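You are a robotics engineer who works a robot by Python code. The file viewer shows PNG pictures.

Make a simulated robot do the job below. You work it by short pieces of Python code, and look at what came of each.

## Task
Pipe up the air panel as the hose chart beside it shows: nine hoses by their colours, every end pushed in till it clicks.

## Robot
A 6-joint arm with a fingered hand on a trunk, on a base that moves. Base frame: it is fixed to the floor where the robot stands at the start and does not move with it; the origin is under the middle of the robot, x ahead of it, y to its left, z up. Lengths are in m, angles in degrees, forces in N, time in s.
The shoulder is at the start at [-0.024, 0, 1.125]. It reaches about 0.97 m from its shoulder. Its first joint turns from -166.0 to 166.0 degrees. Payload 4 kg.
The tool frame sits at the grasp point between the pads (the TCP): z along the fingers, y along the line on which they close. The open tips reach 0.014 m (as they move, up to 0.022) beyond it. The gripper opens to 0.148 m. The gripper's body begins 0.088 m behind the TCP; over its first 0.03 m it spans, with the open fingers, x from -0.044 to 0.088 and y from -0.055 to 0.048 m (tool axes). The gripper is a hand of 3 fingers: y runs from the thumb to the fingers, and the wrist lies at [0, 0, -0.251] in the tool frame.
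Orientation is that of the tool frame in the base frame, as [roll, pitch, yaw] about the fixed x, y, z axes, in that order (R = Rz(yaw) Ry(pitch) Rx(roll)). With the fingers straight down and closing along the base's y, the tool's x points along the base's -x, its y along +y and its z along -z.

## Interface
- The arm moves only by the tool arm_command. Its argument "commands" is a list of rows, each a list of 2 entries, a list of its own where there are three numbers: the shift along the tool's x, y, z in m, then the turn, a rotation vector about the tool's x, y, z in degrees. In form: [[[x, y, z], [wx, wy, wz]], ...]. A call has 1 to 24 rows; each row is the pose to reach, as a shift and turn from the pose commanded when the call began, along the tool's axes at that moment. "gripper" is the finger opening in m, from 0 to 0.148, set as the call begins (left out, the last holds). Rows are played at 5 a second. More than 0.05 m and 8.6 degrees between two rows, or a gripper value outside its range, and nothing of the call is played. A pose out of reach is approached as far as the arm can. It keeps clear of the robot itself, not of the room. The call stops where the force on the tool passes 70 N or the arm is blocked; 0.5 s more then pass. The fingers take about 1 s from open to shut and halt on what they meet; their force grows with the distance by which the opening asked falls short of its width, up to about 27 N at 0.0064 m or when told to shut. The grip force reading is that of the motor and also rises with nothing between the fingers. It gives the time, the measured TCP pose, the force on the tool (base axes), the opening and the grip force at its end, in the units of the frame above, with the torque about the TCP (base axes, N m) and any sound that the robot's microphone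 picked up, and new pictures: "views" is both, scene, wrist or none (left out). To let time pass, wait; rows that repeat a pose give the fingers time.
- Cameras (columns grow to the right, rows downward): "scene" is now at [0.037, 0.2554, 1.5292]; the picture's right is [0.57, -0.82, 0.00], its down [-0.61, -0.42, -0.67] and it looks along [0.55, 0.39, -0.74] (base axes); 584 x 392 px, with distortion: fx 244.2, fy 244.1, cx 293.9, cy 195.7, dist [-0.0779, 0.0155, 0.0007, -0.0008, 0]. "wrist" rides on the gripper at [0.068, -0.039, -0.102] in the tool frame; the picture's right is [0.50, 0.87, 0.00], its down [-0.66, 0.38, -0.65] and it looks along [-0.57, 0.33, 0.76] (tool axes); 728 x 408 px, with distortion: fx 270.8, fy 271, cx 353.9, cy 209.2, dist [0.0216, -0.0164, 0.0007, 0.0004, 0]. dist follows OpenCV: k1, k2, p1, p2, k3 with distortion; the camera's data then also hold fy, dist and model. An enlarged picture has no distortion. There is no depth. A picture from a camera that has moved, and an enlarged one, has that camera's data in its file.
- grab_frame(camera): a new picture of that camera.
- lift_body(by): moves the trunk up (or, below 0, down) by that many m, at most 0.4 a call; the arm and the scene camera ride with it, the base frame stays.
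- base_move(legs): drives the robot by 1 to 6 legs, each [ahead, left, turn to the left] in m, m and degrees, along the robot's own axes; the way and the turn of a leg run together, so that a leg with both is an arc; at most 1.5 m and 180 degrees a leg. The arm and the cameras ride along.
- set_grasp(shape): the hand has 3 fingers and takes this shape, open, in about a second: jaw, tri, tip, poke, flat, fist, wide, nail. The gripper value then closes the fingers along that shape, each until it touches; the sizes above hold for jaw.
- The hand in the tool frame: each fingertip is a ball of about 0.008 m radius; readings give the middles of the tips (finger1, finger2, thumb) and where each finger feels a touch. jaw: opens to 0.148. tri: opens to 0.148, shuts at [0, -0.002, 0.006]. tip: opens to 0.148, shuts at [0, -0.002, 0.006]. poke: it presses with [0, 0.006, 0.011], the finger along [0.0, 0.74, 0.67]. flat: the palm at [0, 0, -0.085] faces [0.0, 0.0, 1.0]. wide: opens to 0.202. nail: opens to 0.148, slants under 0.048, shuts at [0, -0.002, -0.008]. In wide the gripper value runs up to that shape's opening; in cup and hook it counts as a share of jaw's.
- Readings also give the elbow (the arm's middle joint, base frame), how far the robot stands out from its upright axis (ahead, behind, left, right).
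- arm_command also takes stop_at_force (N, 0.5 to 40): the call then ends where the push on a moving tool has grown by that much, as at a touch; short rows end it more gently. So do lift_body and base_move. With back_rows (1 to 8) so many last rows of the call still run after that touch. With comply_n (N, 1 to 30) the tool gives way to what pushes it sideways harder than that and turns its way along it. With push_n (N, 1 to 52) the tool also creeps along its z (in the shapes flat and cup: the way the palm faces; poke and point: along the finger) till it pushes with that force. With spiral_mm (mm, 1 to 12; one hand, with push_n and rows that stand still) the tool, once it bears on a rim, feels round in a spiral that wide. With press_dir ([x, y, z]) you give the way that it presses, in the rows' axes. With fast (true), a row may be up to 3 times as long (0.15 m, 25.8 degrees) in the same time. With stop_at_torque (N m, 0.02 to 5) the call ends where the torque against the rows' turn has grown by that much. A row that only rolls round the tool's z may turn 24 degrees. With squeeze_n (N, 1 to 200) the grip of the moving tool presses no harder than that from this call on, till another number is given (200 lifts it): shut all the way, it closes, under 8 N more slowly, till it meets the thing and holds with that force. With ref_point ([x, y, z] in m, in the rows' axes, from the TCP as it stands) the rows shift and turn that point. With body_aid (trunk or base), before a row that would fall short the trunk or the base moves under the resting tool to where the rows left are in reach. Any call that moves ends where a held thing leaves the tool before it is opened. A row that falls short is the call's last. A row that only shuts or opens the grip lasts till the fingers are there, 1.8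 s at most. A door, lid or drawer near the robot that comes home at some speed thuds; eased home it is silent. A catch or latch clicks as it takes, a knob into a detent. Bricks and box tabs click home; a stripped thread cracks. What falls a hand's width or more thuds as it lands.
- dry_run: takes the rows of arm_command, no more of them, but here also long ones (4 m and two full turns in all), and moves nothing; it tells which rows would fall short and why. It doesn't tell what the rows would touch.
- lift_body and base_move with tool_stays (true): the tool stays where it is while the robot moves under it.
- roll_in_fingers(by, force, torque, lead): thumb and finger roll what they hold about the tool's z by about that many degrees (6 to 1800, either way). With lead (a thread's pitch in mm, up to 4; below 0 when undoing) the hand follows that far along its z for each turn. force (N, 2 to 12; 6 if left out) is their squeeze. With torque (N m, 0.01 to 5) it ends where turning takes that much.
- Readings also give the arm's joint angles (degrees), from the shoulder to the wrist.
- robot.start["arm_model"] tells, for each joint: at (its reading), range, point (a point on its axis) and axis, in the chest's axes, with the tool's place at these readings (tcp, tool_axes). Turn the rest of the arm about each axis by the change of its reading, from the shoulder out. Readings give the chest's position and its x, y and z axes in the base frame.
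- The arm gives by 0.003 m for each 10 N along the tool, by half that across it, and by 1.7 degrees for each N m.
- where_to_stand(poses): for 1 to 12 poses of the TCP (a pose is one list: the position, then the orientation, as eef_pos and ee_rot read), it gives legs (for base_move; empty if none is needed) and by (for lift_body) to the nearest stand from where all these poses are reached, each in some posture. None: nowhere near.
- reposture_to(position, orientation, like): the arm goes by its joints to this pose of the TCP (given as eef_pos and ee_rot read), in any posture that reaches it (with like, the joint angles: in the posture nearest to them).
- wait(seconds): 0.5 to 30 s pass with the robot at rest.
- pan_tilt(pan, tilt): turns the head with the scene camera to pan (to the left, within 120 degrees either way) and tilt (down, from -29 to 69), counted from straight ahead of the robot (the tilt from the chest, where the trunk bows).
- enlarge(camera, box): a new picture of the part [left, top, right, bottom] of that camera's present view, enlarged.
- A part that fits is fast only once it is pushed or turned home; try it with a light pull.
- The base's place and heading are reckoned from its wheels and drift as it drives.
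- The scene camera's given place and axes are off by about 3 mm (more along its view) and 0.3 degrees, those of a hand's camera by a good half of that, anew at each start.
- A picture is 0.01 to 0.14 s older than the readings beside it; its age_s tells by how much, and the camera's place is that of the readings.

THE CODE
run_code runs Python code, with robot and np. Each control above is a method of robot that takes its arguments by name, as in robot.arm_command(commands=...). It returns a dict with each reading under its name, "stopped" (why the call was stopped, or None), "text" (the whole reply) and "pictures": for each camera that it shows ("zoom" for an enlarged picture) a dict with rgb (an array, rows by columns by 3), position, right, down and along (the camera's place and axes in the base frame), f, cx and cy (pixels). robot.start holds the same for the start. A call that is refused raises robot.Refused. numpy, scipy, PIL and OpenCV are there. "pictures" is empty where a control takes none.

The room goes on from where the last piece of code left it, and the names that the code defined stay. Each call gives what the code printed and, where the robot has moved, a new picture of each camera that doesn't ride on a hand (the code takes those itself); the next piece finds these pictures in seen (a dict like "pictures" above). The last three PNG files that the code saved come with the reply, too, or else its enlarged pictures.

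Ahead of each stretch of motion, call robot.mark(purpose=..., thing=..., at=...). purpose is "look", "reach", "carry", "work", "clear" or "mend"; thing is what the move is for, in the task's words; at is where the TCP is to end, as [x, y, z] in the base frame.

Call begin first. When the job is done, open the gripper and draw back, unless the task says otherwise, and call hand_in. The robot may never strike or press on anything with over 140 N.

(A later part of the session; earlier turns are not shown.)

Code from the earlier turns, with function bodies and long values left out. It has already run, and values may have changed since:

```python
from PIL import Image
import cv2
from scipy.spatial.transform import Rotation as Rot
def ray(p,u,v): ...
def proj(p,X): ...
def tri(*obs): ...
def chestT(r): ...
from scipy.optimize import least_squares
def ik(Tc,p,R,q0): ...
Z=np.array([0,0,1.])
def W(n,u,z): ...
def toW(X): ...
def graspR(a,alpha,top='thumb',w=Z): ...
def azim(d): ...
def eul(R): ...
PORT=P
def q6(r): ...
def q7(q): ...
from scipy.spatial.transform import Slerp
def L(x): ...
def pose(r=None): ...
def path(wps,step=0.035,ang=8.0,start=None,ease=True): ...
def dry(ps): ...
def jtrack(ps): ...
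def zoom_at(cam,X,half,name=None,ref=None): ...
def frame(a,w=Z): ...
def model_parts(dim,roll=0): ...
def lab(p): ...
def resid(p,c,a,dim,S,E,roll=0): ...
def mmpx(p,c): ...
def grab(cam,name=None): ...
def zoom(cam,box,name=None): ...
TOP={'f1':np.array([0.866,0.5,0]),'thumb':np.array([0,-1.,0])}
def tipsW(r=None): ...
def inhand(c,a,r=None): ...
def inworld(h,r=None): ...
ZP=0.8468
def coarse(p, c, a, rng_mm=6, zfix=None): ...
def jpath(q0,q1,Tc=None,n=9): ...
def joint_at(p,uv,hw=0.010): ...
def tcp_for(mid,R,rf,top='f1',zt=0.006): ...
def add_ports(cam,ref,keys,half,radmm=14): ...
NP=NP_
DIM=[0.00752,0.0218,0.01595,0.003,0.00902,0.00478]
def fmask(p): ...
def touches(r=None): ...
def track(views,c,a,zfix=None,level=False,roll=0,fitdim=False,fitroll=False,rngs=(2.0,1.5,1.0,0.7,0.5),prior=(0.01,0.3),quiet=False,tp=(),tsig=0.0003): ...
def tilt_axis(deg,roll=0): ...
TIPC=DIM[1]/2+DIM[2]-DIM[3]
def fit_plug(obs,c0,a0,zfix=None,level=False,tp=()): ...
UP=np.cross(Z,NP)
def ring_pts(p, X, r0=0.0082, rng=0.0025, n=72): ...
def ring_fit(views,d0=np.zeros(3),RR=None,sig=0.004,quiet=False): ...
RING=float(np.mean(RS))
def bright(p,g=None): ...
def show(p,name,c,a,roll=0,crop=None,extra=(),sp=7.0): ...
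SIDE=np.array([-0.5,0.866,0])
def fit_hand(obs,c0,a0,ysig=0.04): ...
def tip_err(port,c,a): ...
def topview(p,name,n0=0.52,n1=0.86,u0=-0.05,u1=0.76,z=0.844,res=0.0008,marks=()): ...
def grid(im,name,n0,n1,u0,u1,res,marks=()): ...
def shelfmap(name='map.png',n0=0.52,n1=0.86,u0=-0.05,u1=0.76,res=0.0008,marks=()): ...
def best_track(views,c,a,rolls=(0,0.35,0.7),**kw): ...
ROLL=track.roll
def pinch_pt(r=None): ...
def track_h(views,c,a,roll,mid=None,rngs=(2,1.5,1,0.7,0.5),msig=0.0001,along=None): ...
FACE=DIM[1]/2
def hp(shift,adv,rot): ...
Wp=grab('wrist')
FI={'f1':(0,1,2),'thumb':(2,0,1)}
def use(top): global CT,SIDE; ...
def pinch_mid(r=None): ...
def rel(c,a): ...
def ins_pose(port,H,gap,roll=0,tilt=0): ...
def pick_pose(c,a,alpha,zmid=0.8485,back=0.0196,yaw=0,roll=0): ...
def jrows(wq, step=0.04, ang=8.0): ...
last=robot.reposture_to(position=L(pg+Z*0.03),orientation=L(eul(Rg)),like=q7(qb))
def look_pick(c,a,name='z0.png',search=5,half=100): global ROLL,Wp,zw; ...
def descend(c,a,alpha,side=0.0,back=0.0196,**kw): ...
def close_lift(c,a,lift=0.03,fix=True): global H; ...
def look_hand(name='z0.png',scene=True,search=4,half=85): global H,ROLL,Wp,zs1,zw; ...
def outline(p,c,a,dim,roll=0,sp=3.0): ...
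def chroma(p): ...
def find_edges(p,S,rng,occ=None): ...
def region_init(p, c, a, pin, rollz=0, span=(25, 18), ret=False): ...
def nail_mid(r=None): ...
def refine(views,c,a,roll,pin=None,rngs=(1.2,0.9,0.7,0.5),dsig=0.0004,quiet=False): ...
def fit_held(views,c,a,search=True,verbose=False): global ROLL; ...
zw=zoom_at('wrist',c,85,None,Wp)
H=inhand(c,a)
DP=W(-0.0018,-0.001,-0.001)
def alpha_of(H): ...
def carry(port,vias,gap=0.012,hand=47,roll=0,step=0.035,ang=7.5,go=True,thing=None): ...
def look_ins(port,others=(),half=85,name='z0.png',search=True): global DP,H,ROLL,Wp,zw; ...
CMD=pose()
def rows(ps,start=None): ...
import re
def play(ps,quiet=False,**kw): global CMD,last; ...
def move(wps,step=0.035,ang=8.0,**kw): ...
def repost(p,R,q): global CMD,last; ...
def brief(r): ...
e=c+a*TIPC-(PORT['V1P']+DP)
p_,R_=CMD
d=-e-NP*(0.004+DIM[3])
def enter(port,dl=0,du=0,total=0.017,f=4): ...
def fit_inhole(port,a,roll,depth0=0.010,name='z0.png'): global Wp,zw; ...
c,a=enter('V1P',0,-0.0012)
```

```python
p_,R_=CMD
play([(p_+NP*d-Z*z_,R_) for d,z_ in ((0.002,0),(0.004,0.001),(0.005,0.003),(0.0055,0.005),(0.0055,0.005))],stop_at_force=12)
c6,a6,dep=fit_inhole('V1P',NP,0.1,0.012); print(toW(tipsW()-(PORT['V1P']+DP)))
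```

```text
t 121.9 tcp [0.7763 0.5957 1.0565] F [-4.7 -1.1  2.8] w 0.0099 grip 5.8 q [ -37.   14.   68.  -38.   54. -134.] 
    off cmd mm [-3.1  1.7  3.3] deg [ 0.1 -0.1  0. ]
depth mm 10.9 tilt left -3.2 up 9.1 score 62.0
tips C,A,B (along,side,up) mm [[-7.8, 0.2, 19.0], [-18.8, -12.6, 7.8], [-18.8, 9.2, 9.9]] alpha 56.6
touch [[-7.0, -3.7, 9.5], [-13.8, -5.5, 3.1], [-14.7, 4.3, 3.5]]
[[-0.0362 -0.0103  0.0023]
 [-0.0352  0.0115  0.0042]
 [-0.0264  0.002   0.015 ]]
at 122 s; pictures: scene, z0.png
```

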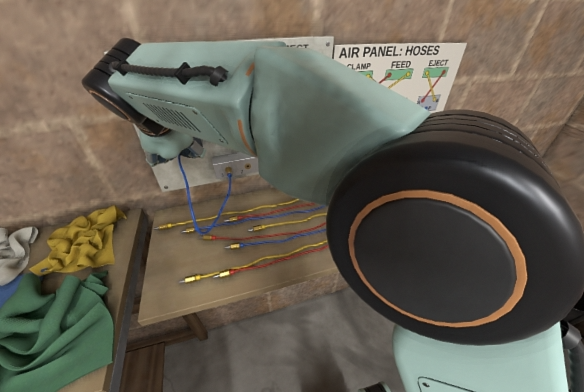

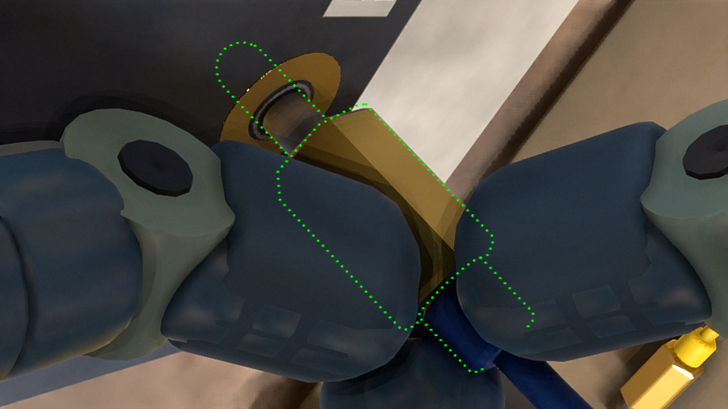

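```python
def regrip(port,dep,hand=44,roll=0,lat=0.0,dz=-0.002):
    X=PORT[port]+DP; w=Rot.from_rotvec(NP*np.radians(roll)).apply(Z); R=graspR(NP,hand,CT,w)
    sh=DIM[2]-dep+DIM[1]; pg=X-NP*(sh+0.0085-0.0122)+UP*lat+w*(dz+0.0015)-Z*0.0015
    p_,R_=CMD; Rm=Slerp([0,1],Rot.from_matrix([R_,R])); pm=pose()[0]
    play([(pm-NP*0.001,R_),((pm+pg)/2-NP*0.001,Rm(0.5).as_matrix()),(pg,R),(pg,R)],gripper=0.021)
    print('middles vs port',toW(tipsW()-X)[list(FI[CT])].round(4).tolist())
def push_home(port,roll=0,fmax=27,sq=14):
    X=PORT[port]+DP; p_,R_=CMD; w=Rot.from_rotvec(NP*np.radians(roll)).apply(Z)
    play([(p_,R_)]*2,gripper=0.0,squeeze_n=sq); print('touch vs port',toW(np.array(touches())-X).round(4).tolist() if touches() else None)
    play([(p_+NP*d+Z*min(d/2,0.0015),R_) for d in np.arange(0.003,0.0241,0.003)],stop_at_force=fmax); print('touch vs port',toW(np.array(touches())-X).round(4).tolist() if touches() else None)
    return 'snap' in last['text'] or 'click' in last['text']
def snap(port,name='z0.png'):
    Wp=grab('wrist'); z=zoom_at('wrist',PORT[port]+DP-NP*0.014,85,None,Wp); Image.fromarray(bright(z)).save(name)
regrip('V1P',0.011,lat=0.001); snap('V1P','z1.png')
print(push_home('V1P')); snap('V1P')
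```

```text
t 123.2 tcp [0.7774 0.5951 1.0545] F [-0.1 -0.4 -0.4] w 0.0209 grip 0.0 q [ -38.   13.   72.  -43.   51. -127.] 
    off cmd mm [-1.9 -0.4  0. ] deg [ 0.2 -0.  -0.1]
middles vs port [[-0.0185, 0.0012, 0.0171], [-0.0369, -0.0152, -0.0032], [-0.0368, 0.0166, -0.0027]]
t 124.8 tcp [0.7755 0.596  1.0552] F [-1.8 -0.6  2.5] w 0.0096 grip 14.5 q [ -38.   13.   72.  -43.   51. -127.] 
    off cmd mm [-3.8  0.5  0.7] deg [ 0.2 -0.1 -0.1]
touch vs port [[-0.0292, -0.0058, -0.003], [-0.032, 0.0054, -0.0042], [-0.0289, -0.002, 0.0039]]
t 127.0 tcp [0.785  0.5961 1.0578] F [-12.7  -1.    0.6] w 0.0091 grip 14.0 q [ -37.   14.   69.  -42.   52. -130.] | stopped in row 8: the force on the tool changed by as much a
   !! heard: snap
    off cmd mm [0.  0.6 1.8] deg [ 0.2  0.3 -0.2]
touch vs port [[-0.0224, -0.0042, -0.002], [-0.0231, 0.0055, 0.0007], [-0.0222, -0.0006, 0.0058]]
True
at 127 s; pictures: scene, z1.png, z0.png
```

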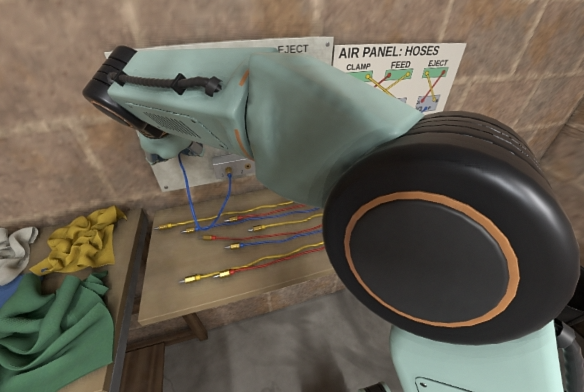

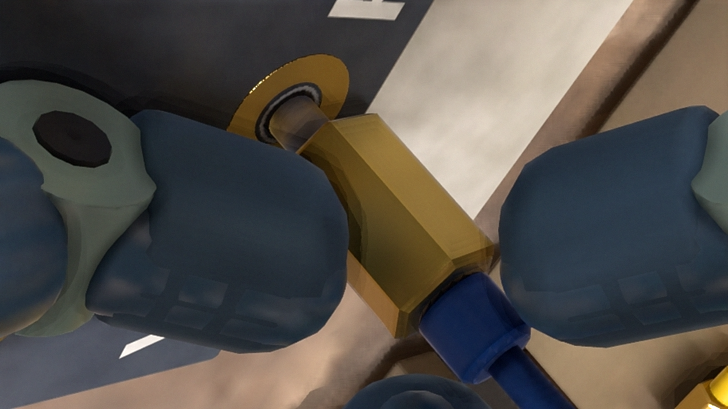

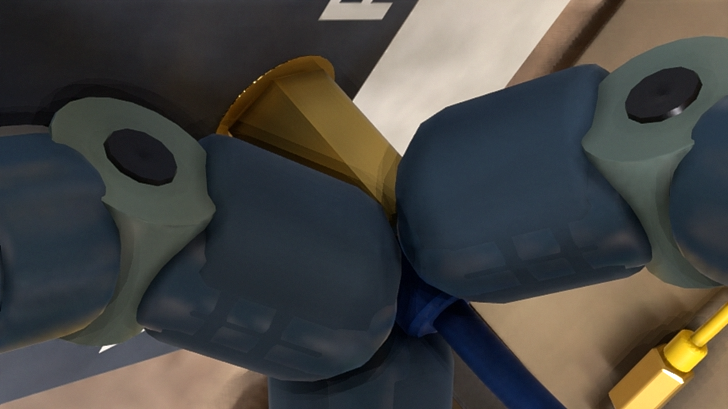

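```python
def pull_release(port,to=None,thing=None):
    p_,R_=CMD; f0=-(np.array(last['ft_force'])@NP)
    play([(p_-NP*d,R_) for d in (0.003,0.006,0.008,0.010,0.012)],stop_at_force=float(np.clip(f0+4,4,40))); snap(port,'z1.png')
    p_,R_=CMD; to=to if to is not None else p_-NP*0.06+Z*0.05
    robot.mark(purpose='clear',thing=thing or f'hose end in port {port}',at=L(to))
    play([(p_,R_)]+path([(p_-NP*0.012+Z*0.008,R_),(to,R_)],step=0.025,start=CMD),gripper=0.021,squeeze_n=200)
pull_release('V1P',to=W(0.68,0.52,1.12))
shelfmap('z0.png')
```

```text
t 128.4 tcp [0.779  0.5946 1.0564] F [5.5 0.5 0.7] w 0.0071 grip 13.6 q [ -38.   13.   71.  -43.   51. -128.] 
    off cmd mm [ 6.  -1.   0.4] deg [-0.  -0.2 -0.2]
t 131.9 tcp [0.6841 0.5185 1.1199] F [-0.7  0.2  1.1] w 0.0206 grip 0.1 q [ -39.   -6.   88.  -42.   54. -130.] 
    off cmd mm [ 4.1 -1.5 -0.1] deg [ 0.1 -0.2 -0.1]
at 132 s; pictures: scene, z1.png, z0.png
```

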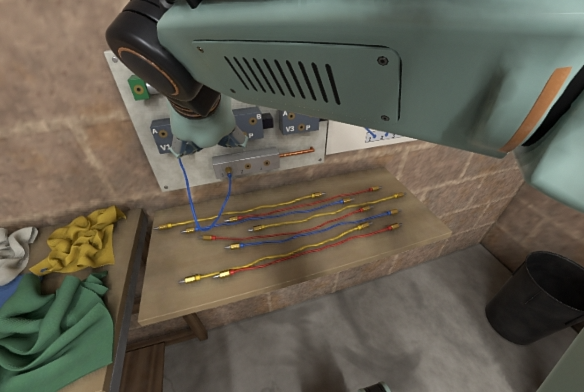

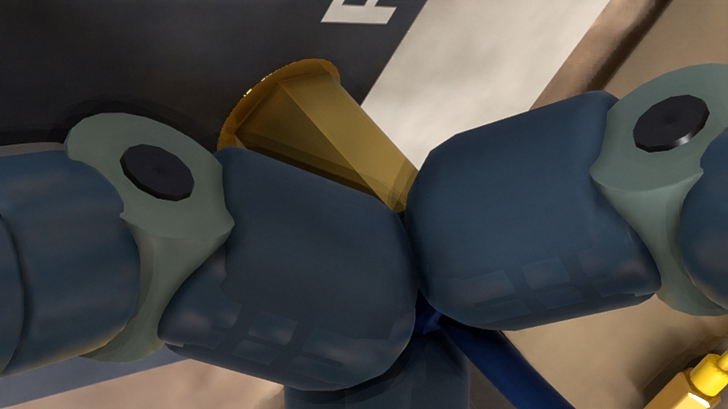

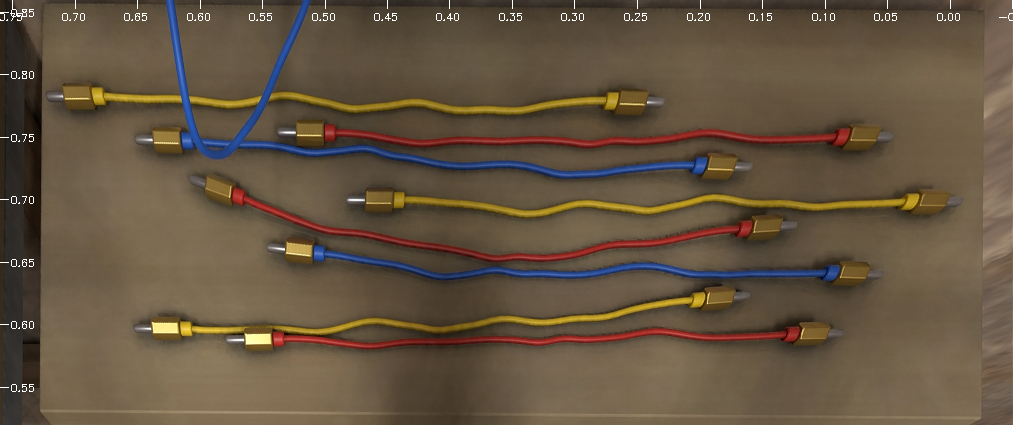

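```python
CMD=(pose()[0],CMD[1])
Wp=grab('wrist','w.png'); Sp=grab('scene'); z=zoom('scene',[150,120,300,260],'z0.png')
o,d=ray(Sp,201,231)
for zz in (0.86,0.88,0.90,0.92,0.94): X=o+d*(zz-o[2])/d[2]; print(toW(X),proj(Wp,X))
```

```text
[0.7202 0.5961 0.86  ] [429.3472 188.0788]
[0.6999 0.5918 0.88  ] [435.8939 198.5796]
[0.6797 0.5875 0.9   ] [443.4157 210.6319]
[0.6595 0.5832 0.92  ] [452.1496 224.6112]
[0.6392 0.5788 0.94  ] [462.4152 241.025 ]
at 132 s; pictures: w.png, z0.png
```

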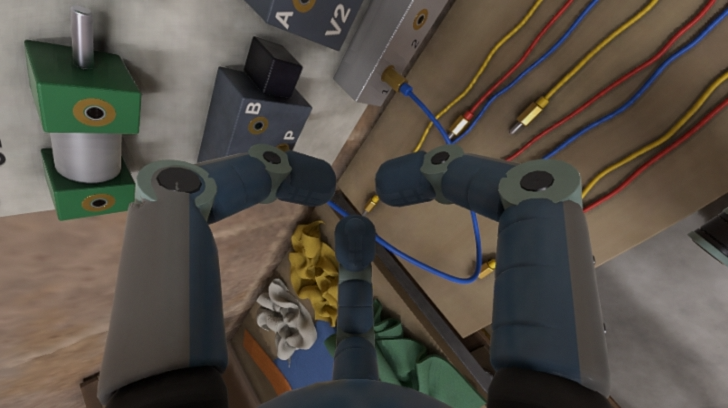

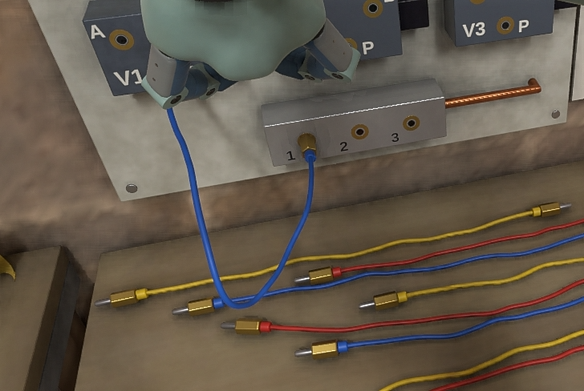

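```python
import inspect,time
Sp=grab('scene'); 
z=zoom('scene',[60,0,560,336],'z1.png')
shelfmap('z0.png')
Wp=grab('wrist','z2.png')
print(DIM,TIPC,TOP,FI,SIDE,CT)
print({k:toW(v).round(4).tolist() for k,v in PORT.items()})
```

```text
[0.00752, 0.0218, 0.01595, 0.003, 0.00902, 0.00478] 0.02385 {'f1': array([0.866, 0.5  , 0.   ]), 'thumb': array([ 0., -1.,  0.])} {'f1': (0, 1, 2), 'thumb': (2, 0, 1)} [1. 0. 0.] thumb
{'CL': [0.8043, 0.6357, 1.1864], 'CR': [0.8037, 0.5656, 1.1864], 'FL': [0.8031, 0.4906, 1.1864], 'V1A': [0.8041, 0.6198, 1.0905], 'V1B': [0.8037, 0.5677, 1.0905], 'V1P': [0.8039, 0.5937, 1.0585], 'V2A': [0.803, 0.4746, 1.0905], 'V2P': [0.8028, 0.4486, 1.0585], 'FR': [0.8026, 0.4205, 1.1864], 'EL': [0.802, 0.3455, 1.1864], 'ER': [0.8015, 0.2755, 1.1864], 'V2B': [0.8026, 0.4227, 1.0905], 'V3A': [0.8019, 0.3297, 1.0905], 'V3B': [0.8015, 0.2776, 1.0905], 'V3P': [0.8017, 0.3036, 1.0585], 'M1': [0.8032, 0.4988, 0.9715], 'M2': [0.8028, 0.4487, 0.9715], 'M3': [0.8024, 0.3986, 0.9715]}
at 132 s; pictures: z1.png, z0.png, z2.png
```

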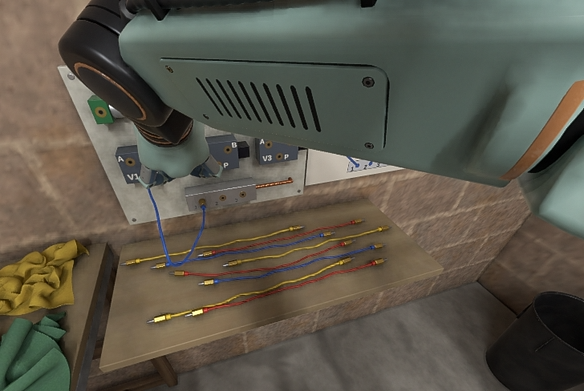

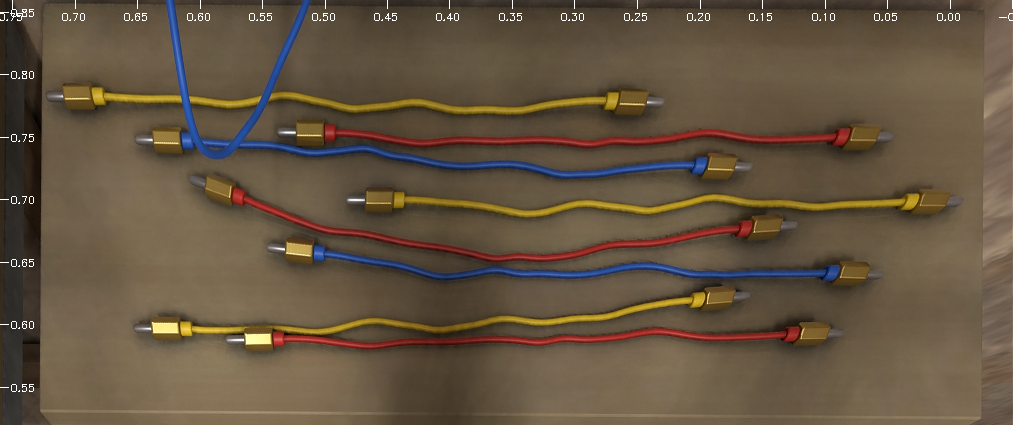

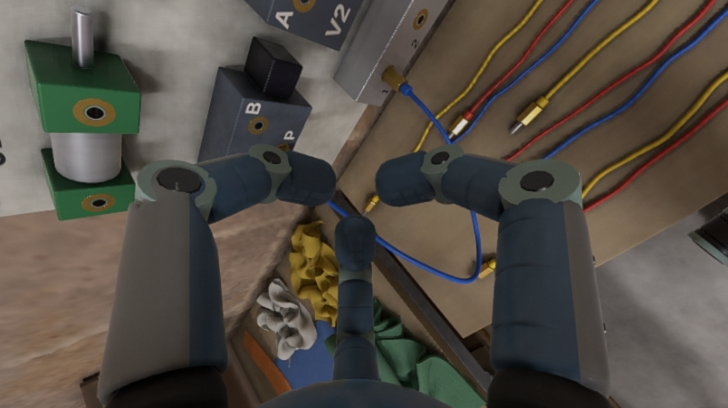

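```python
from scipy.optimize import minimize
def rod(P0,t0,P1=None,t1=None,Lh=0.39,Lg=0.16,mp=1.0,n=26,init=None,tipxy=None,floor=0.8425):
    # wall coords; unit: EI=1, w=1/Lg^3, plug weight = mp * (w*1m)
    l=Lh/n; w=1/Lg**3; free=P1 is None; m=n+(1 if free else 0); ls=np.r_[np.full(n,l),[0.0468]] if free else np.full(n,l)
    def pts(x):
        v=x.reshape(m,3); nv=np.linalg.norm(v,axis=1)[:,None]; t=v/nv; return t,nv,np.r_[[P0],P0+np.cumsum(t*ls[:,None],0)]
    def f(x):
        t,nv,P=pts(x); T=np.r_[[t0],t] if free else np.r_[[t0],t,[t1]]; d=np.diff(T,axis=0); k=np.ones(n+1)/l; k[0]*=2; k[-1]*=2
        E=0.5*(k*(d**2).sum(1)).sum(); gT=np.zeros_like(T); gT[1:]+=k[:,None]*d; gT[:-1]-=k[:,None]*d; g=gT[1:m+1].copy(); gP=np.zeros_like(P)
        wt=np.zeros(m+1); wt[:n+1]=w*l
        if free: wt[n]+=mp*w*0.55; wt[n+1]+=mp*w*0.45
        E+=(wt*P[:,2]).sum(); gP[:,2]+=wt; K=2e5
        pen=np.minimum(P[:,2]-floor,0); E+=0.5*K*(pen**2).sum(); gP[:,2]+=K*pen
        if free:
            for s in (0.19,0.66):
                pe=min(P[n,2]*(1-s)+P[n+1,2]*s-0.8468,0); E+=0.5*K*pe**2; gP[n,2]+=K*pe*(1-s); gP[n+1,2]+=K*pe*s
            if tipxy is not None: e=P[-1,:2]-tipxy; E+=0.5*K*e@e; gP[-1,:2]+=K*e; rod.F=K*e/w
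        else: e=P[-1]-P1; E+=0.5*K*e@e; gP[-1]+=K*e
        g+=np.cumsum(gP[::-1],0)[::-1][1:]*ls[:,None]; g=(g-t*(g*t).sum(1)[:,None])/nv
        return E,g.ravel()
    if init is None:
        s=np.linspace(0,1,m)[:,None]
        if free: dd=np.r_[(tipxy-P0[:2]) if tipxy is not None else [0,-1],0]; dd=dd/np.linalg.norm(dd); init=t0*(1-s)**2+dd*s**2+np.array([0,0,-1.])*3*s*(1-s)
        else: init=t0*(1-s)**2+np.array(t1)*s**2+(P1-P0)/np.linalg.norm(P1-P0)*1.5*s*(1-s)
    r=minimize(f,np.array(init).ravel(),jac=True,method='L-BFGS-B',options=dict(maxiter=4000,maxfun=8000,ftol=1e-13,gtol=1e-7)); t,_,P=pts(r.x); return P,t
def tail(k): return toW(PORT[k])-np.array([0.0308,0,0])
def loop(k0,k1,**kw): return rod(tail(k0),np.array([-1.,0,0]),tail(k1),np.array([1.,0,0]),**kw)[0]
def draw(p,curves,name=None,sc=1):
    im=np.ascontiguousarray(p['rgb'].copy())
    for P,col in curves:
        for X in P:
            if (W(*X)-p['position'])@p['along']>0.02:
                u,v=proj(p,W(*X)); cv2.circle(im,(int(u),int(v)),1,col,-1)
    if name: Image.fromarray(im).save(name)
    return im
zl=zoom('scene',[160,130,280,250])
cs=[(loop('V1P','M1',Lg=Lg),col) for Lg,col in ((0.11,(255,0,0)),(0.14,(0,255,0)),(0.18,(255,255,0)))]
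for P,_ in cs: print(P[13].round(3),P[:,0].min().round(3),P[:,2].min().round(3))
draw(zl,cs,'z0.png'); draw(Wp,cs,'z1.png');
```

```text
[0.629 0.577 0.959] 0.629 0.936
[0.618 0.563 0.986] 0.618 0.955
[0.615 0.554 1.001] 0.615 0.963
at 132 s; pictures: z0.png, z1.png
```

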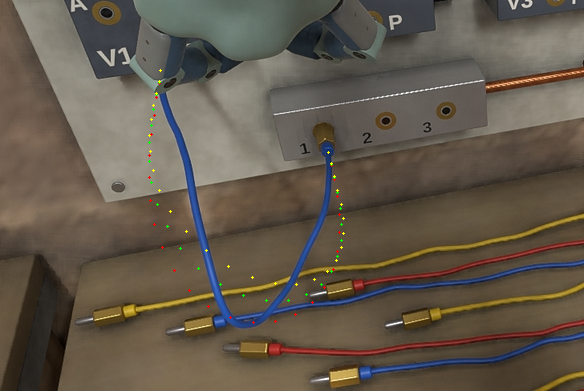

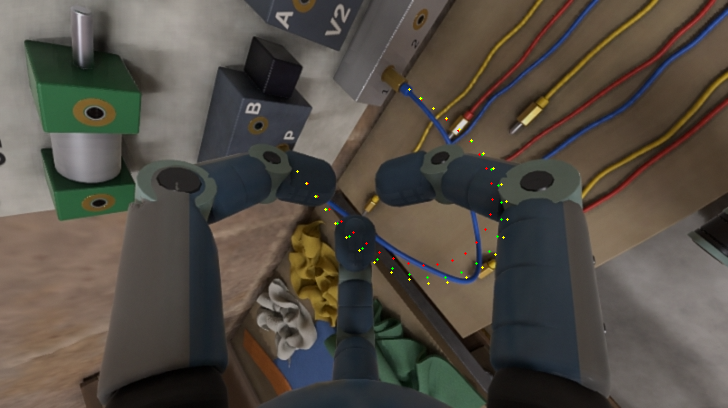

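```python
def skel(p,col):
    r=p['rgb'].astype(float); R_,G_,B_=r[...,0],r[...,1],r[...,2]
    m={'blue':(B_>R_+45)&(B_>G_+35),'red':(R_>G_+60)&(R_>B_+60),'yellow':(R_>B_+70)&(G_>B_+55)}[col]; return m
from scipy.ndimage import distance_transform_edt, map_coordinates
from scipy.interpolate import CubicSpline
def fit_curve(views,P,col):
    Ds=[distance_transform_edt(~skel(p,col)) for p in views]; P=P.copy(); n=len(P)
    def f(x):
        Q=np.r_[P[:1],x.reshape(-1,3),P[-1:]]; o=[]
        for p,D in zip(views,Ds):
            uv=proj(p,np.array([W(*q) for q in Q])); d=map_coordinates(D,[uv[:,1],uv[:,0]],order=1,mode='nearest'); o.append(np.sqrt(np.log1p((d/6)**2)))
        l=np.linalg.norm(np.diff(Q,axis=0),axis=1); o.append((l-l.mean())*1000); o.append(np.diff(Q,2,axis=0).ravel()*60); return np.concatenate(o)
    s=least_squares(f,P[1:-1].ravel(),x_scale=0.01,diff_step=1e-3,max_nfev=60); Q=np.r_[P[:1],s.x.reshape(-1,3),P[-1:]]; return Q
o1,d1=zl['position'],ray(zl,245,325); o2,d2=Wp['position'],ray(Wp,476,279)
print(d1,d2)
```

```text
(array([0.1467, 0.5416, 1.316 ]), array([ 0.6596,  0.2841, -0.6958])) (array([0.5281, 0.5797, 1.2167]), array([-0.2118,  0.4205, -0.8822]))
at 132 s; pictures: none, as the robot has not moved
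```

```python
X,e=tri((zl,245,325),(Wp,476,279)); print('loop tip',toW(X),e)
use('f1')
c=W(0.598,0.629,ZP); a=azim(90)
zs1=zoom_at('scene',c,25,None,Sp)
c,a=best_track([zs1],coarse(zs1,c,a,6,ZP),a,zfix=ZP,level=True,rngs=(2,1.5,1,1)); show(zs1,'z0.png',c,a,track.roll)
pg,Rg,mid=pick_pose(c,a,58)
print(toW(pg))
sols=[]
for q0 in ([-20,20,90,60,60,0],[-20,20,90,60,60,140],[-20,20,90,60,60,-140],[-20,20,90,-60,60,-140],[-20,20,90,-60,60,0],[-20,20,90,-60,60,140]):
    q,e=ik(chestT(last),pg+Z*0.03,Rg,np.array(q0,float)); print(q.round(),round(e,4))
Hn=(np.zeros(3),np.sin(np.radians(49))*TOP[CT]+np.cos(np.radians(49))*np.array([0,0,1.]))
for port in ('V1B','FR','V1A','FL'):
    pe,Re=ins_pose(PORT[port],Hn,0.012,tilt=2); q,e=ik(chestT(last),pe,Re,np.array([-39,-6,88,-42,54,-10.])); print(port,q.round(),round(e,4))
print([ (j['range']) for j in robot.start['arm_model']['joints']] if 'joints' in robot.start['arm_model'] else robot.start['arm_model'])
```

```text
loop tip [0.6064 0.5708 0.9771] [0.0064, 0.0064]
plug [0.5952 0.6259 0.8468] az 89.3 el -0.0 roll 52.0 n 232 med 0.4 score 148.0
[0.5951 0.6184 0.8466]
[-24.   8. 101.  32.  50. -26.] 0.0
[-24.   8. 101.  32.  50. 334.] 0.0
[-24.   8. 101.  32.  50. -26.] 0.0
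[-24.  93. -77.  34. 133.  20.] 0.0
[-24.   8. 101.  32.  50. -26.] 0.0
[ -24.    8.  101. -148.  -50.  154.] 0.0
V1B [-36.  10.  69. -36.  56. 104.] 0.0
FR [-18.   2.  62. -17.  62.  79.] 0.0
V1A [-41.  16.  61. -39.  61. 107.] 0.0
FL [-29.   7.  55. -26.  67.  88.] 0.0
{'at': [0.83, 5.42, 0.0, 127.61, 0.17, 39.37, -90.96], 'range': [[-164.0, 164.0], [-84.0, 118.0], [0.0, 0.0], [2.0, 147.0], [-164.0, 164.0], [-115.0, 115.0], [-172.0, 172.0]], 'point': [[0.03, 0.0, -0.1675], [0.03, 0.0, 0.0], [0.0406, -0.0002, 0.1118], [0.1032, -0.0011, 0.3691], [0.21, -0.0026, 0.3215], [0.3818, -0.0051, 0.1611], [0.391, -0.0051, 0.0917]], 'axis': [[0.0, 0.0, -1.0], [0.0144, 0.9999, 0.0], [0.0, 0.0, 0.0], [0.0144, 0.9999, 0.0], [0.731, -0.0106, -0.6823], [0.0165, 0.9999, 0.0022], [0.1323, 0.0, -0.9912]], 'slides': [False, False, False, False, False, False, False], 'tcp': [0.4149, -0.0051, -0.0874], 'tool_axes': [[-0.9912, -0.0001, -0.1323], [-0.0001, 1.0, 0.0], [0.1323, 0.0, -0.9912]]}
at 132 s; pictures: z0.png
```

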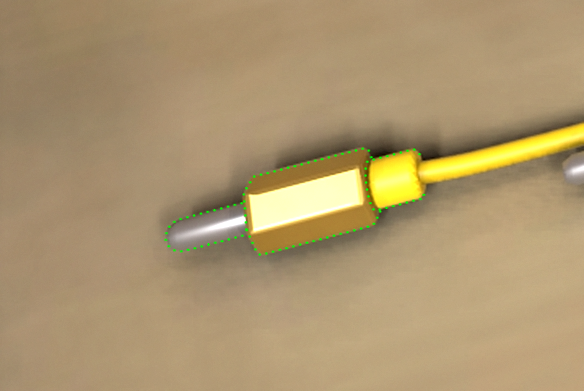

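```python
p_,R_=pose()
for nm,pts in (('f1',[(271,157),(172,183),(160,395)]),('thumb',[(440,157),(535,181),(550,395)])):
    rdir=TOP[nm]; nrm=np.cross([0,0,1.],rdir); 
    if nrm@np.array([0.068,-0.039,0])<0: nrm=-nrm
    for uv in pts:
        o,d=ray(Wp,*uv); o=R_.T@(o-p_); d=R_.T@d; t=(0.011-o@nrm)/(d@nrm); X=o+t*d; print(nm,uv,'r',(X@rdir).round(4),'z',X[2].round(4))
def handpts(p,R,rt=0.0185):
    o=[]
    for d in (TOP['f1'],TOP['thumb'],np.array([-0.866,0.5,0])):
        J=[(rt,-0.008,0.008),(0.037,-0.018,0.010),(0.062,-0.050,0.012),(0.036,-0.105,0.014)]
        for i in range(3):
            for s in np.linspace(0,1,5): r_,z_,w_=np.array(J[i])*(1-s)+np.array(J[i+1])*s; o.append(np.r_[d*r_+[0,0,z_],w_])
    for z_ in np.arange(-0.115,-0.27,-0.02): o.append([0,0,z_,0.046])
    o.append([0.074,-0.043,-0.115,0.022])
    o=np.array(o); return toW(p+o[:,:3]@R.T),o[:,3]
im=draw(zl,[(handpts(p_,R_)[0],(255,0,0))],'z0.png'); z2=zoom('scene',[130,70,290,200]); draw(z2,[(handpts(p_,R_)[0],(255,0,0))],'z1.png'); draw(Wp,[(handpts(p_,R_)[0],(255,0,0))],'z0.png');
```

```text
f1 (271, 157) r -0.0642 z 0.0714
f1 (172, 183) r -0.2489 z 0.1691
f1 (160, 395) r -0.0653 z -0.0727
thumb (440, 157) r -0.0608 z 0.0689
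thumb (535, 181) r -0.2379 z 0.1667
thumb (550, 395) r -0.0601 z -0.0731
at 132 s; pictures: z1.png, z0.png
```

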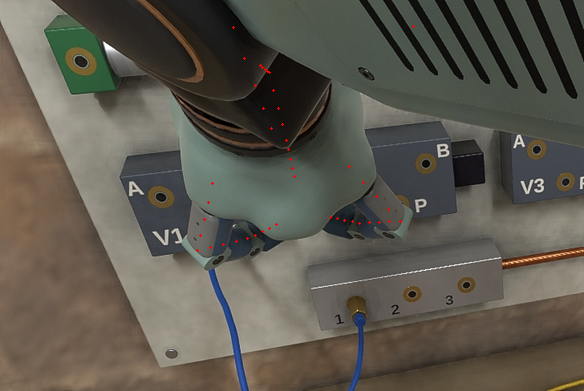

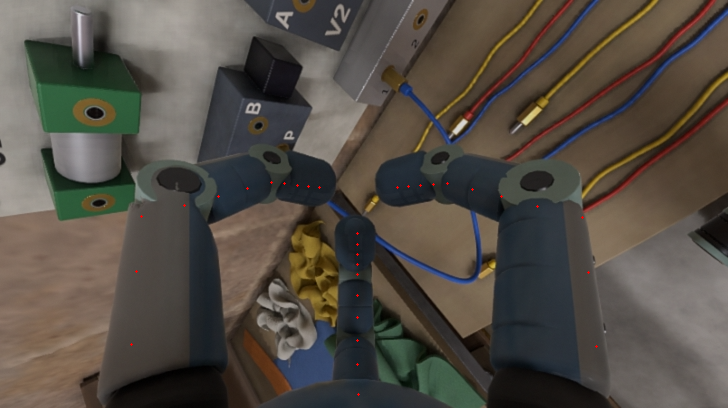

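```python
for nm,pts in (('thumb',[(271,157),(172,183),(165,395)]),('f1',[(440,157),(535,181),(545,395)])):
    rdir=TOP[nm]; nrm=np.cross([0,0,1.],rdir); 
    if nrm@np.array([0.068,-0.039,0])<0: nrm=-nrm
    for uv in pts:
        o,d=ray(Wp,*uv); o=R_.T@(o-p_); d=R_.T@d; t=(0.010-o@nrm)/(d@nrm); X=o+t*d; print(nm,uv,'r',(X@rdir).round(4),'z',X[2].round(4))
c=W(0.700,0.456,ZP); a=azim(90)
zs1=zoom_at('scene',c,25,None,Sp)
c,a=best_track([zs1],coarse(zs1,c,a,6,ZP),a,zfix=ZP,level=True,rngs=(2,1.5,1,1)); show(zs1,'z0.png',c,a,track.roll)
pg,Rg,mid=pick_pose(c,a,58)
q,e=ik(chestT(last),pg+Z*0.03,Rg,np.array([-20,20,90,60,60,0.])); print(q.round(),e,q6(last).round())
jpath(q6(last),q)
```

```text
thumb (271, 157) r 0.0405 z -0.0177
thumb (172, 183) r 0.0583 z -0.0454
thumb (165, 395) r 0.0401 z -0.0864
f1 (440, 157) r 0.0381 z -0.0154
f1 (535, 181) r 0.0559 z -0.0426
f1 (545, 395) r 0.0373 z -0.0859
plug [0.6974 0.4572 0.8468] az 89.7 el 0.0 roll -4.0 n 193 med 0.37 score 111.0
[ -0.  18.  84.  35.  68. -44.] 6.772360450213455e-14 [ -39.   -6.   88.  -42.   54. -130.]
0.0 [0.6847 0.5192 1.1194] max n 0.692 min z 1.118
0.12 [0.6863 0.5067 1.07  ] max n 0.696 min z 1.069
0.25 [0.6848 0.4954 1.0253] max n 0.695 min z 1.025
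0.38 [0.6818 0.4859 0.9858] max n 0.69 min z 0.987
0.5 [0.6788 0.4783 0.9522] max n 0.69 min z 0.956
0.62 [0.6776 0.472  0.9245] max n 0.693 min z 0.929
0.75 [0.6796 0.4661 0.9029] max n 0.698 min z 0.905
0.88 [0.686  0.4593 0.8871] max n 0.704 min z 0.888
1.0 [0.6974 0.4497 0.8766] max n 0.713 min z 0.878
at 132 s; pictures: z0.png
```

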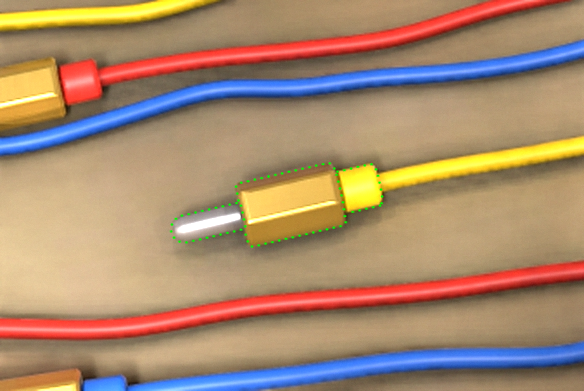

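```python
def handpts(p,R,rt=0.0185):
    o=[]
    for d in (TOP['f1'],TOP['thumb'],np.array([-0.866,0.5,0])):
        J=[(rt,-0.008,0.008),(0.039,-0.017,0.009),(0.057,-0.044,0.011),(0.034,-0.098,0.012)]
        for i in range(3):
            for s in np.linspace(0,1,5): r_,z_,w_=np.array(J[i])*(1-s)+np.array(J[i+1])*s; o.append(np.r_[d*r_+[0,0,z_],w_])
    for z_ in np.arange(-0.125,-0.27,-0.02): o.append([0,0,z_,0.046])
    o.append([0.074,-0.043,-0.115,0.022])
    o=np.array(o); return toW(p+o[:,:3]@R.T),o[:,3]
def vloop(k0,k1,tip):
    A,B=tail(k0),tail(k1); tip=np.array(tip); e=np.array([-0.035,0,-0.002]); P=np.array([A+[0.03,0,0],A,A+e,tip,B+e,B,B+[0.03,0,0]])
    return np.concatenate([np.linspace(P[i],P[i+1],14) for i in range(6)])
LOOPS={'V1P-M1':vloop('V1P','M1',(0.606,0.571,0.977))}
def clear(ps,skip=()):
    out={}
    for k,P in LOOPS.items():
        if k in skip: continue
        d=[]
        for p,R in ps: X,r=handpts(p,R); d.append((np.linalg.norm(X[:,None]-P[None],axis=2)-r[:,None]).min()-0.003)
        out[k]=(round(min(d),3),int(np.argmin(d)),round(d[-1],3))
    hp=[handpts(p,R) for p,R in ps]
    print('rows',len(ps),'clear (min,row,end)',out,'max n',round(max((X[:,0]+r).max() for X,r in hp),3),'min z',round(min((X[:,2]-r).min() for X,r in hp),3))
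def via_path(vias,pe,Re,step=0.035,ang=8.0,tailw=()):
    p_,R_=CMD; Rm=Slerp([0,1],Rot.from_matrix([R_,Re]))
    ps=path([(W(*v),Rm(s).as_matrix()) for v,s in vias]+list(tailw)+[(pe,Re)],step=step,ang=ang,start=CMD); jtrack(ps); clear(ps); return ps
ps=via_path([((0.685,0.44,1.03),0.55),((0.695,0.435,0.93),0.95)],pg+Z*0.03,Rg)
robot.mark(purpose='reach',thing='yellow hose, first end',at=L(pg))
play(ps+[ps[-1]],gripper=0.021)
c1,a1=look_pick(c,a)
```

```text
q min [ -38.   -6.   66.  -41.   56. -127.] max [ -0.  18.  87.  35.  85. -44.] maxstep [2. 1. 4. 4. 5. 5.]
rows 23 clear (min,row,end) {'V1P-M1': (np.float64(0.032), 21, np.float64(0.034))} max n 0.761 min z 0.87
t 137.1 tcp [0.6984 0.4504 0.8784] F [ 0.2  0.2 -0.4] w 0.0206 grip 0.1 q [ -1.  18.  84.  35.  68. -43.] 
    off cmd mm [1.  0.6 1.8] deg [ 0.  -0.  -0.2]
plug [0.6973 0.4546 0.8468] az 90.1 el -0.0 roll 38.0 n 165 med 0.35 score 110.0
tips C,A,B (along,side,up) mm [[6.6, 0.2, 48.1], [-16.6, -16.8, 32.7], [-16.9, 15.2, 32.8]] alpha 58.0
touch [None, None, None]
at 137 s; pictures: scene, w.png, z0.png
```

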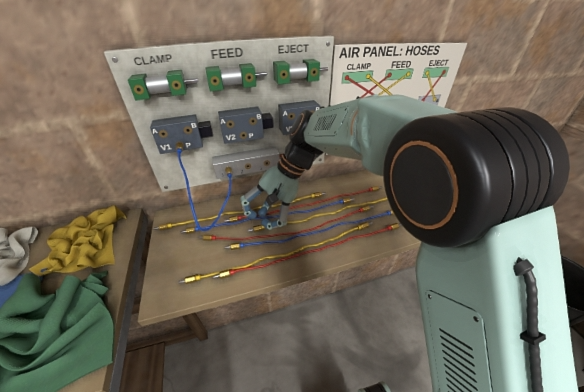

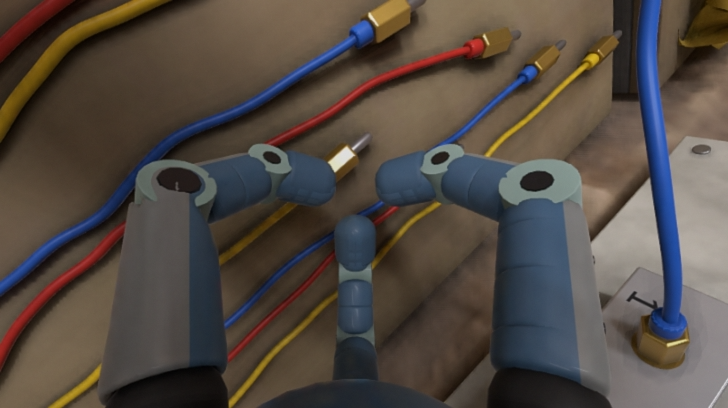

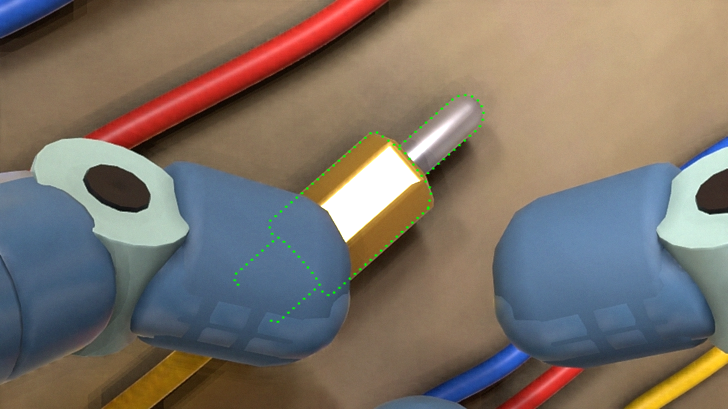

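```python
descend(c1,a1,58,side=0)
c1,a1=look_pick(c1,a1,search=5)
```

```text
t 139.2 tcp [0.6989 0.4492 0.8499] F [1.  0.1 2.4] w 0.021 grip 0.0 q [ -0.  19.  86.  35.  66. -46.] | stopped in row 7: the force on the tool changed by as much a
    off cmd mm [1.6 2.1 0. ] deg [-0.  0.  0.]
tips C,A,B (along,side,up) mm [[5.5, -0.4, 19.6], [-18.0, -18.7, 5.0], [-16.8, 14.2, 5.3]] alpha 58.0
touch [None, None, None]
plug [0.6981 0.4565 0.8468] az 90.1 el 0.0 roll 44.0 n 245 med 0.31 score 155.0
tips C,A,B (along,side,up) mm [[3.7, 0.4, 19.6], [-19.9, -17.9, 5.0], [-18.6, 14.9, 5.3]] alpha 58.0
touch [None, None, None]
at 139 s; pictures: scene, w.png, z0.png
```

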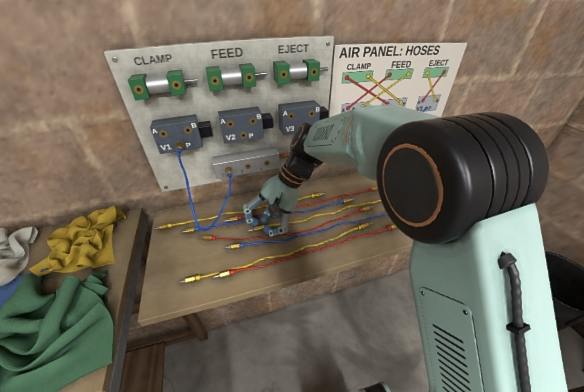

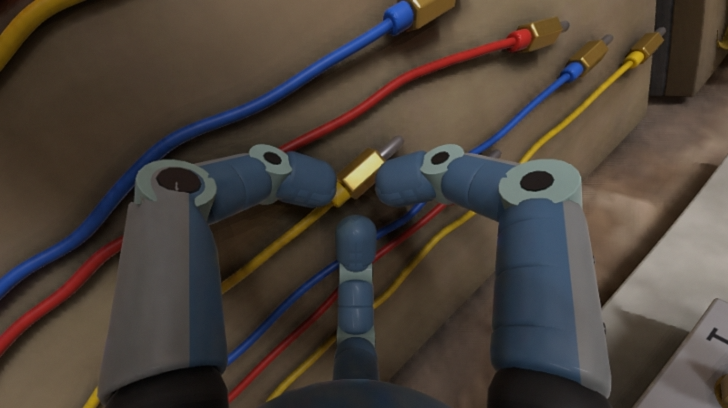

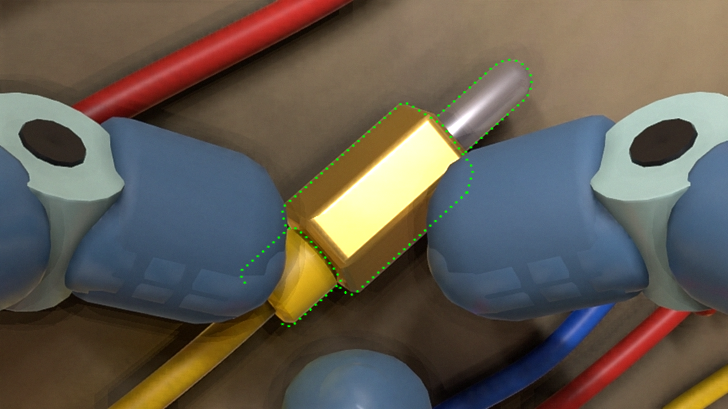

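```python
def look_held(name='z0.png',al=52):
    global H,zw,Wp
    p_,R_=pose(); a=R_@(np.sin(np.radians(al))*TOP[CT]+np.cos(np.radians(al))*np.array([0,0,1.])); c=nail_mid()+0.013*a
    Wp=grab('wrist','w.png'); zw=zoom_at('wrist',c,85,None,Wp); c,a=fit_held([zw],c,a); H=inhand(c,a); rel(c,a); show(zw,name,c,a,ROLL); return c,a
close_lift(c1,a1)
c2,a2=look_held()
```

```text
t 140.4 tcp [0.6997 0.4512 0.8493] F [-0.5 -1.2  3.3] w 0.0062 grip 5.0 q [ -1.  20.  86.  35.  66. -46.] 
    off cmd mm [0.7 2.  0.9] deg [-0.  -0.1  0.2]
tips C,A,B (along,side,up) mm [[-5.5, -2.0, 15.0], [-13.5, -12.7, 5.7], [-14.6, 9.0, 6.8]] alpha 58.1
touch [[-5.7, -2.1, 5.7], [-11.0, -6.7, -1.0], [-11.4, 2.8, -1.5]]
t 141.5 tcp [0.7009 0.4552 0.878 ] F [-0.2  0.1  0.1] w 0.0054 grip 3.2 q [ -1.  18.  83.  34.  69. -43.] 
    off cmd mm [ 1.2  4.  -1.3] deg [ 0.1 -0.1 -0.2]
plug [0.7019 0.4604 0.8722] az 96.0 el -8.9 roll 7.0 n 170 med 0.4 score 115.0 depth vs pinch 1.1
tips C,A,B (along,side,up) mm [[-7.0, 1.3, 17.3], [-14.9, -8.8, 9.4], [-14.6, 13.3, 7.7]] alpha 49.4
touch [None, [-10.4, -2.8, 0.7], [-11.2, 6.8, 1.1]]
at 142 s; pictures: scene, w.png, z0.png
```

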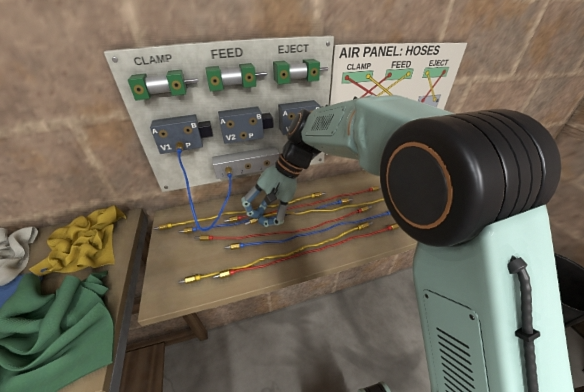

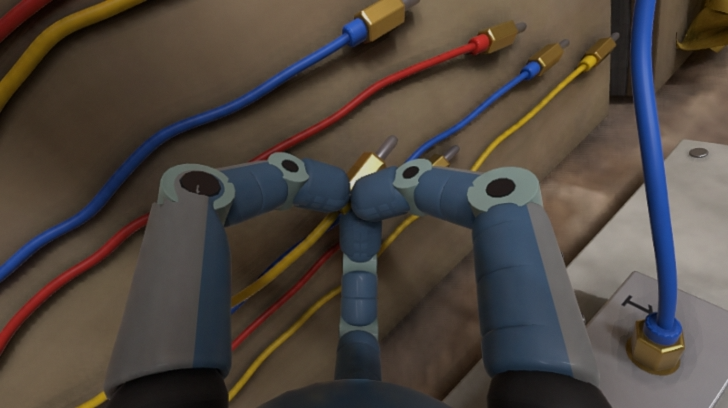

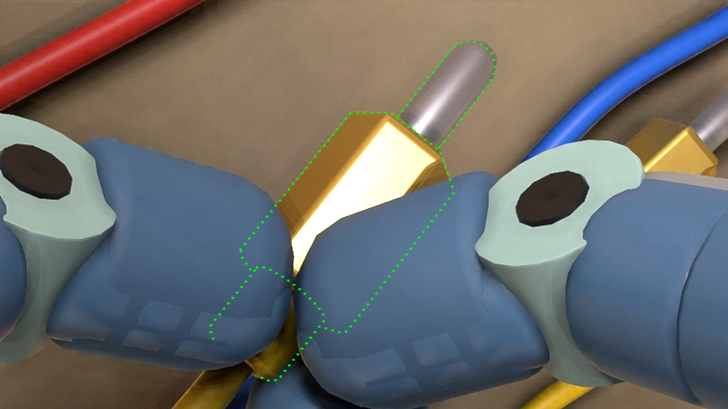

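```python
def carry(port,vias,gap=0.012,hand=47,roll=0,step=0.035,ang=7.5,go=True,thing=None,back=0.03):
    pe,Re=ins_pose(PORT[port]+DP,H,gap,roll=roll,tilt=float(np.clip(alpha_of(H)-hand,-3,12))); p_,R_=CMD; Rm=Slerp([0,1],Rot.from_matrix([R_,Re]))
    ps=path([(W(*v),Rm(s).as_matrix()) for v,s in vias]+[(pe-NP*back,Re),(pe,Re)],step=step,ang=ang,start=CMD); jtrack(ps); clear(ps)
    if not go: dry(ps); return ps
    robot.mark(purpose='carry',thing=thing or f'hose end to port {port}',at=L(pe+NP*(gap+0.016)))
    play(ps+[ps[-1]]); return ps
CMD=(pose()[0],CMD[1])
ps=carry('V1B',[((0.695,0.45,0.97),0.2),((0.695,0.50,1.075),0.65)],thing='yellow hose, first end, to V1 B')
c3,a3=look_ins('V1B')
```

```text
q min [-40.  -7.  67. -43.  44. -40.] max [ -0.  15.  91.  35.  68. 115.] maxstep [ 6.  5.  5. 13.  5. 18.]
rows 15 clear (min,row,end) {'V1P-M1': (np.float64(0.023), 0, np.float64(0.024))} max n 0.783 min z 0.891
t 145.1 tcp [0.7553 0.5657 1.0941] F [ 0.1  0.6 -0.7] w 0.0055 grip 3.0 q [-38.  10.  68. -41.  61. 113.] 
    off cmd mm [-1.9 -4.6  1.9] deg [ 0.1 -0.2 -0.1]
panel offset mm [-1.1 -1.2 -0.9] [('V1B', 72)] rms 0.04
plug [0.7658 0.5656 1.0944] az 0.8 el 21.1 roll 18.0 n 186 med 0.76 score 99.0 depth vs pinch 1.1
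tips C,A,B (along,side,up) mm [[-7.0, -0.1, 15.5], [-17.9, -9.7, 9.2], [-17.0, 12.1, 8.7]] alpha 67.9
touch [[-10.3, 2.4, 6.9], [-14.7, -4.2, 1.8], [-16.2, 5.0, 0.2]]
tip gap 0.0116 left -0.0007 up 0.0135
at 145 s; pictures: scene, w.png, z0.png
```

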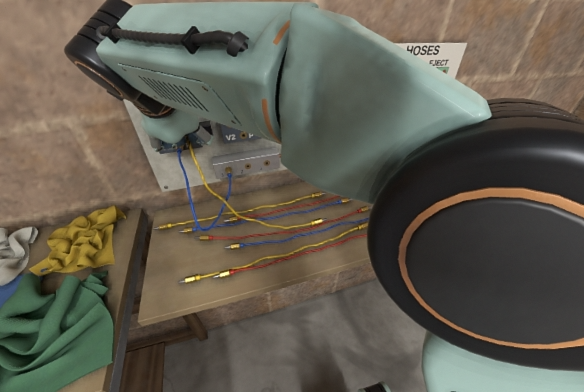

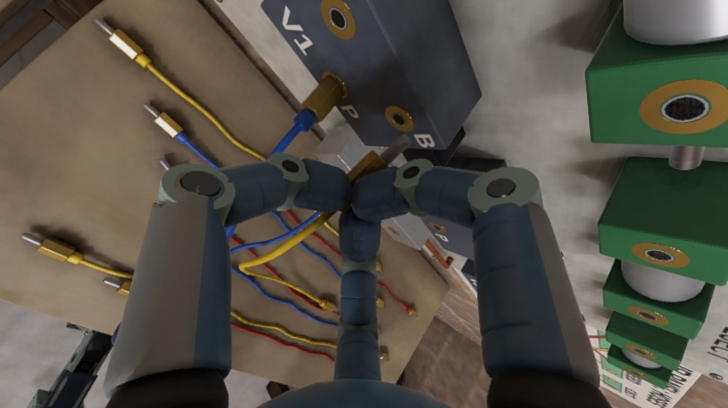

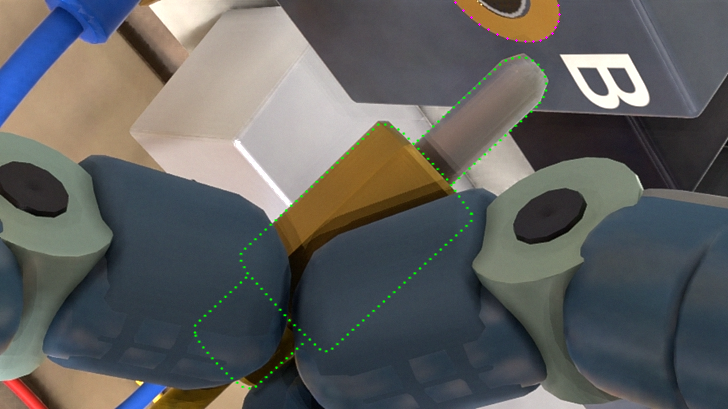

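```python
def to_mouth(port,c,a,gap=0.004,turn=None):
    e=c+a*TIPC-(PORT[port]+DP); d=-(e+NP*(gap+DIM[3])); p_,R_=CMD; tip=c+a*TIPC; pm=pose()[0]
    Q=np.eye(3) if turn is None else Rot.from_rotvec(turn).as_matrix()
    pe=p_+d+(Q@(pm-tip)-(pm-tip)); Re=Q@R_
    robot.mark(purpose='work',thing=f'hose end into port {port}',at=L(pe+NP*(gap+0.016)))
    lat=d-NP*(d@NP)
    if np.linalg.norm(lat)>0.006 or turn is not None:
        play([(p_+(pe-p_)*0.65-NP*(d@NP)*0.3,Slerp([0,1],Rot.from_matrix([R_,Re]))(0.65).as_matrix()),(pe,Re),(pe,Re)])
    else: play([(pe,Re),(pe,Re)])
to_mouth('V1B',c3,a3,turn=UP*np.radians(4))
c4,a4=look_ins('V1B')
```

```text
t 145.9 tcp [0.7627 0.5697 1.082 ] F [-0.2 -0.1 -0.4] w 0.0054 grip 2.7 q [-37.  14.  62. -36.  64. 108.] 
    off cmd mm [-1.7 -1.2  1. ] deg [ 0.1 -0.1  0. ]
panel offset mm [-3.  -0.8 -1.7] [('V1B', 64)] rms 0.05
plug [0.7711 0.5692 1.0826] az 2.7 el 17.2 roll 42.0 n 172 med 0.53 score 113.0 depth vs pinch 0.2
tips C,A,B (along,side,up) mm [[-5.3, 0.6, 14.0], [-16.5, -8.7, 7.8], [-15.0, 13.0, 7.0]] alpha 68.3
touch [None, [-13.2, -3.5, -0.2], [-14.4, 5.8, -1.0]]
tip gap 0.0039 left 0.0033 up 0.0009
at 146 s; pictures: scene, w.png, z0.png
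```

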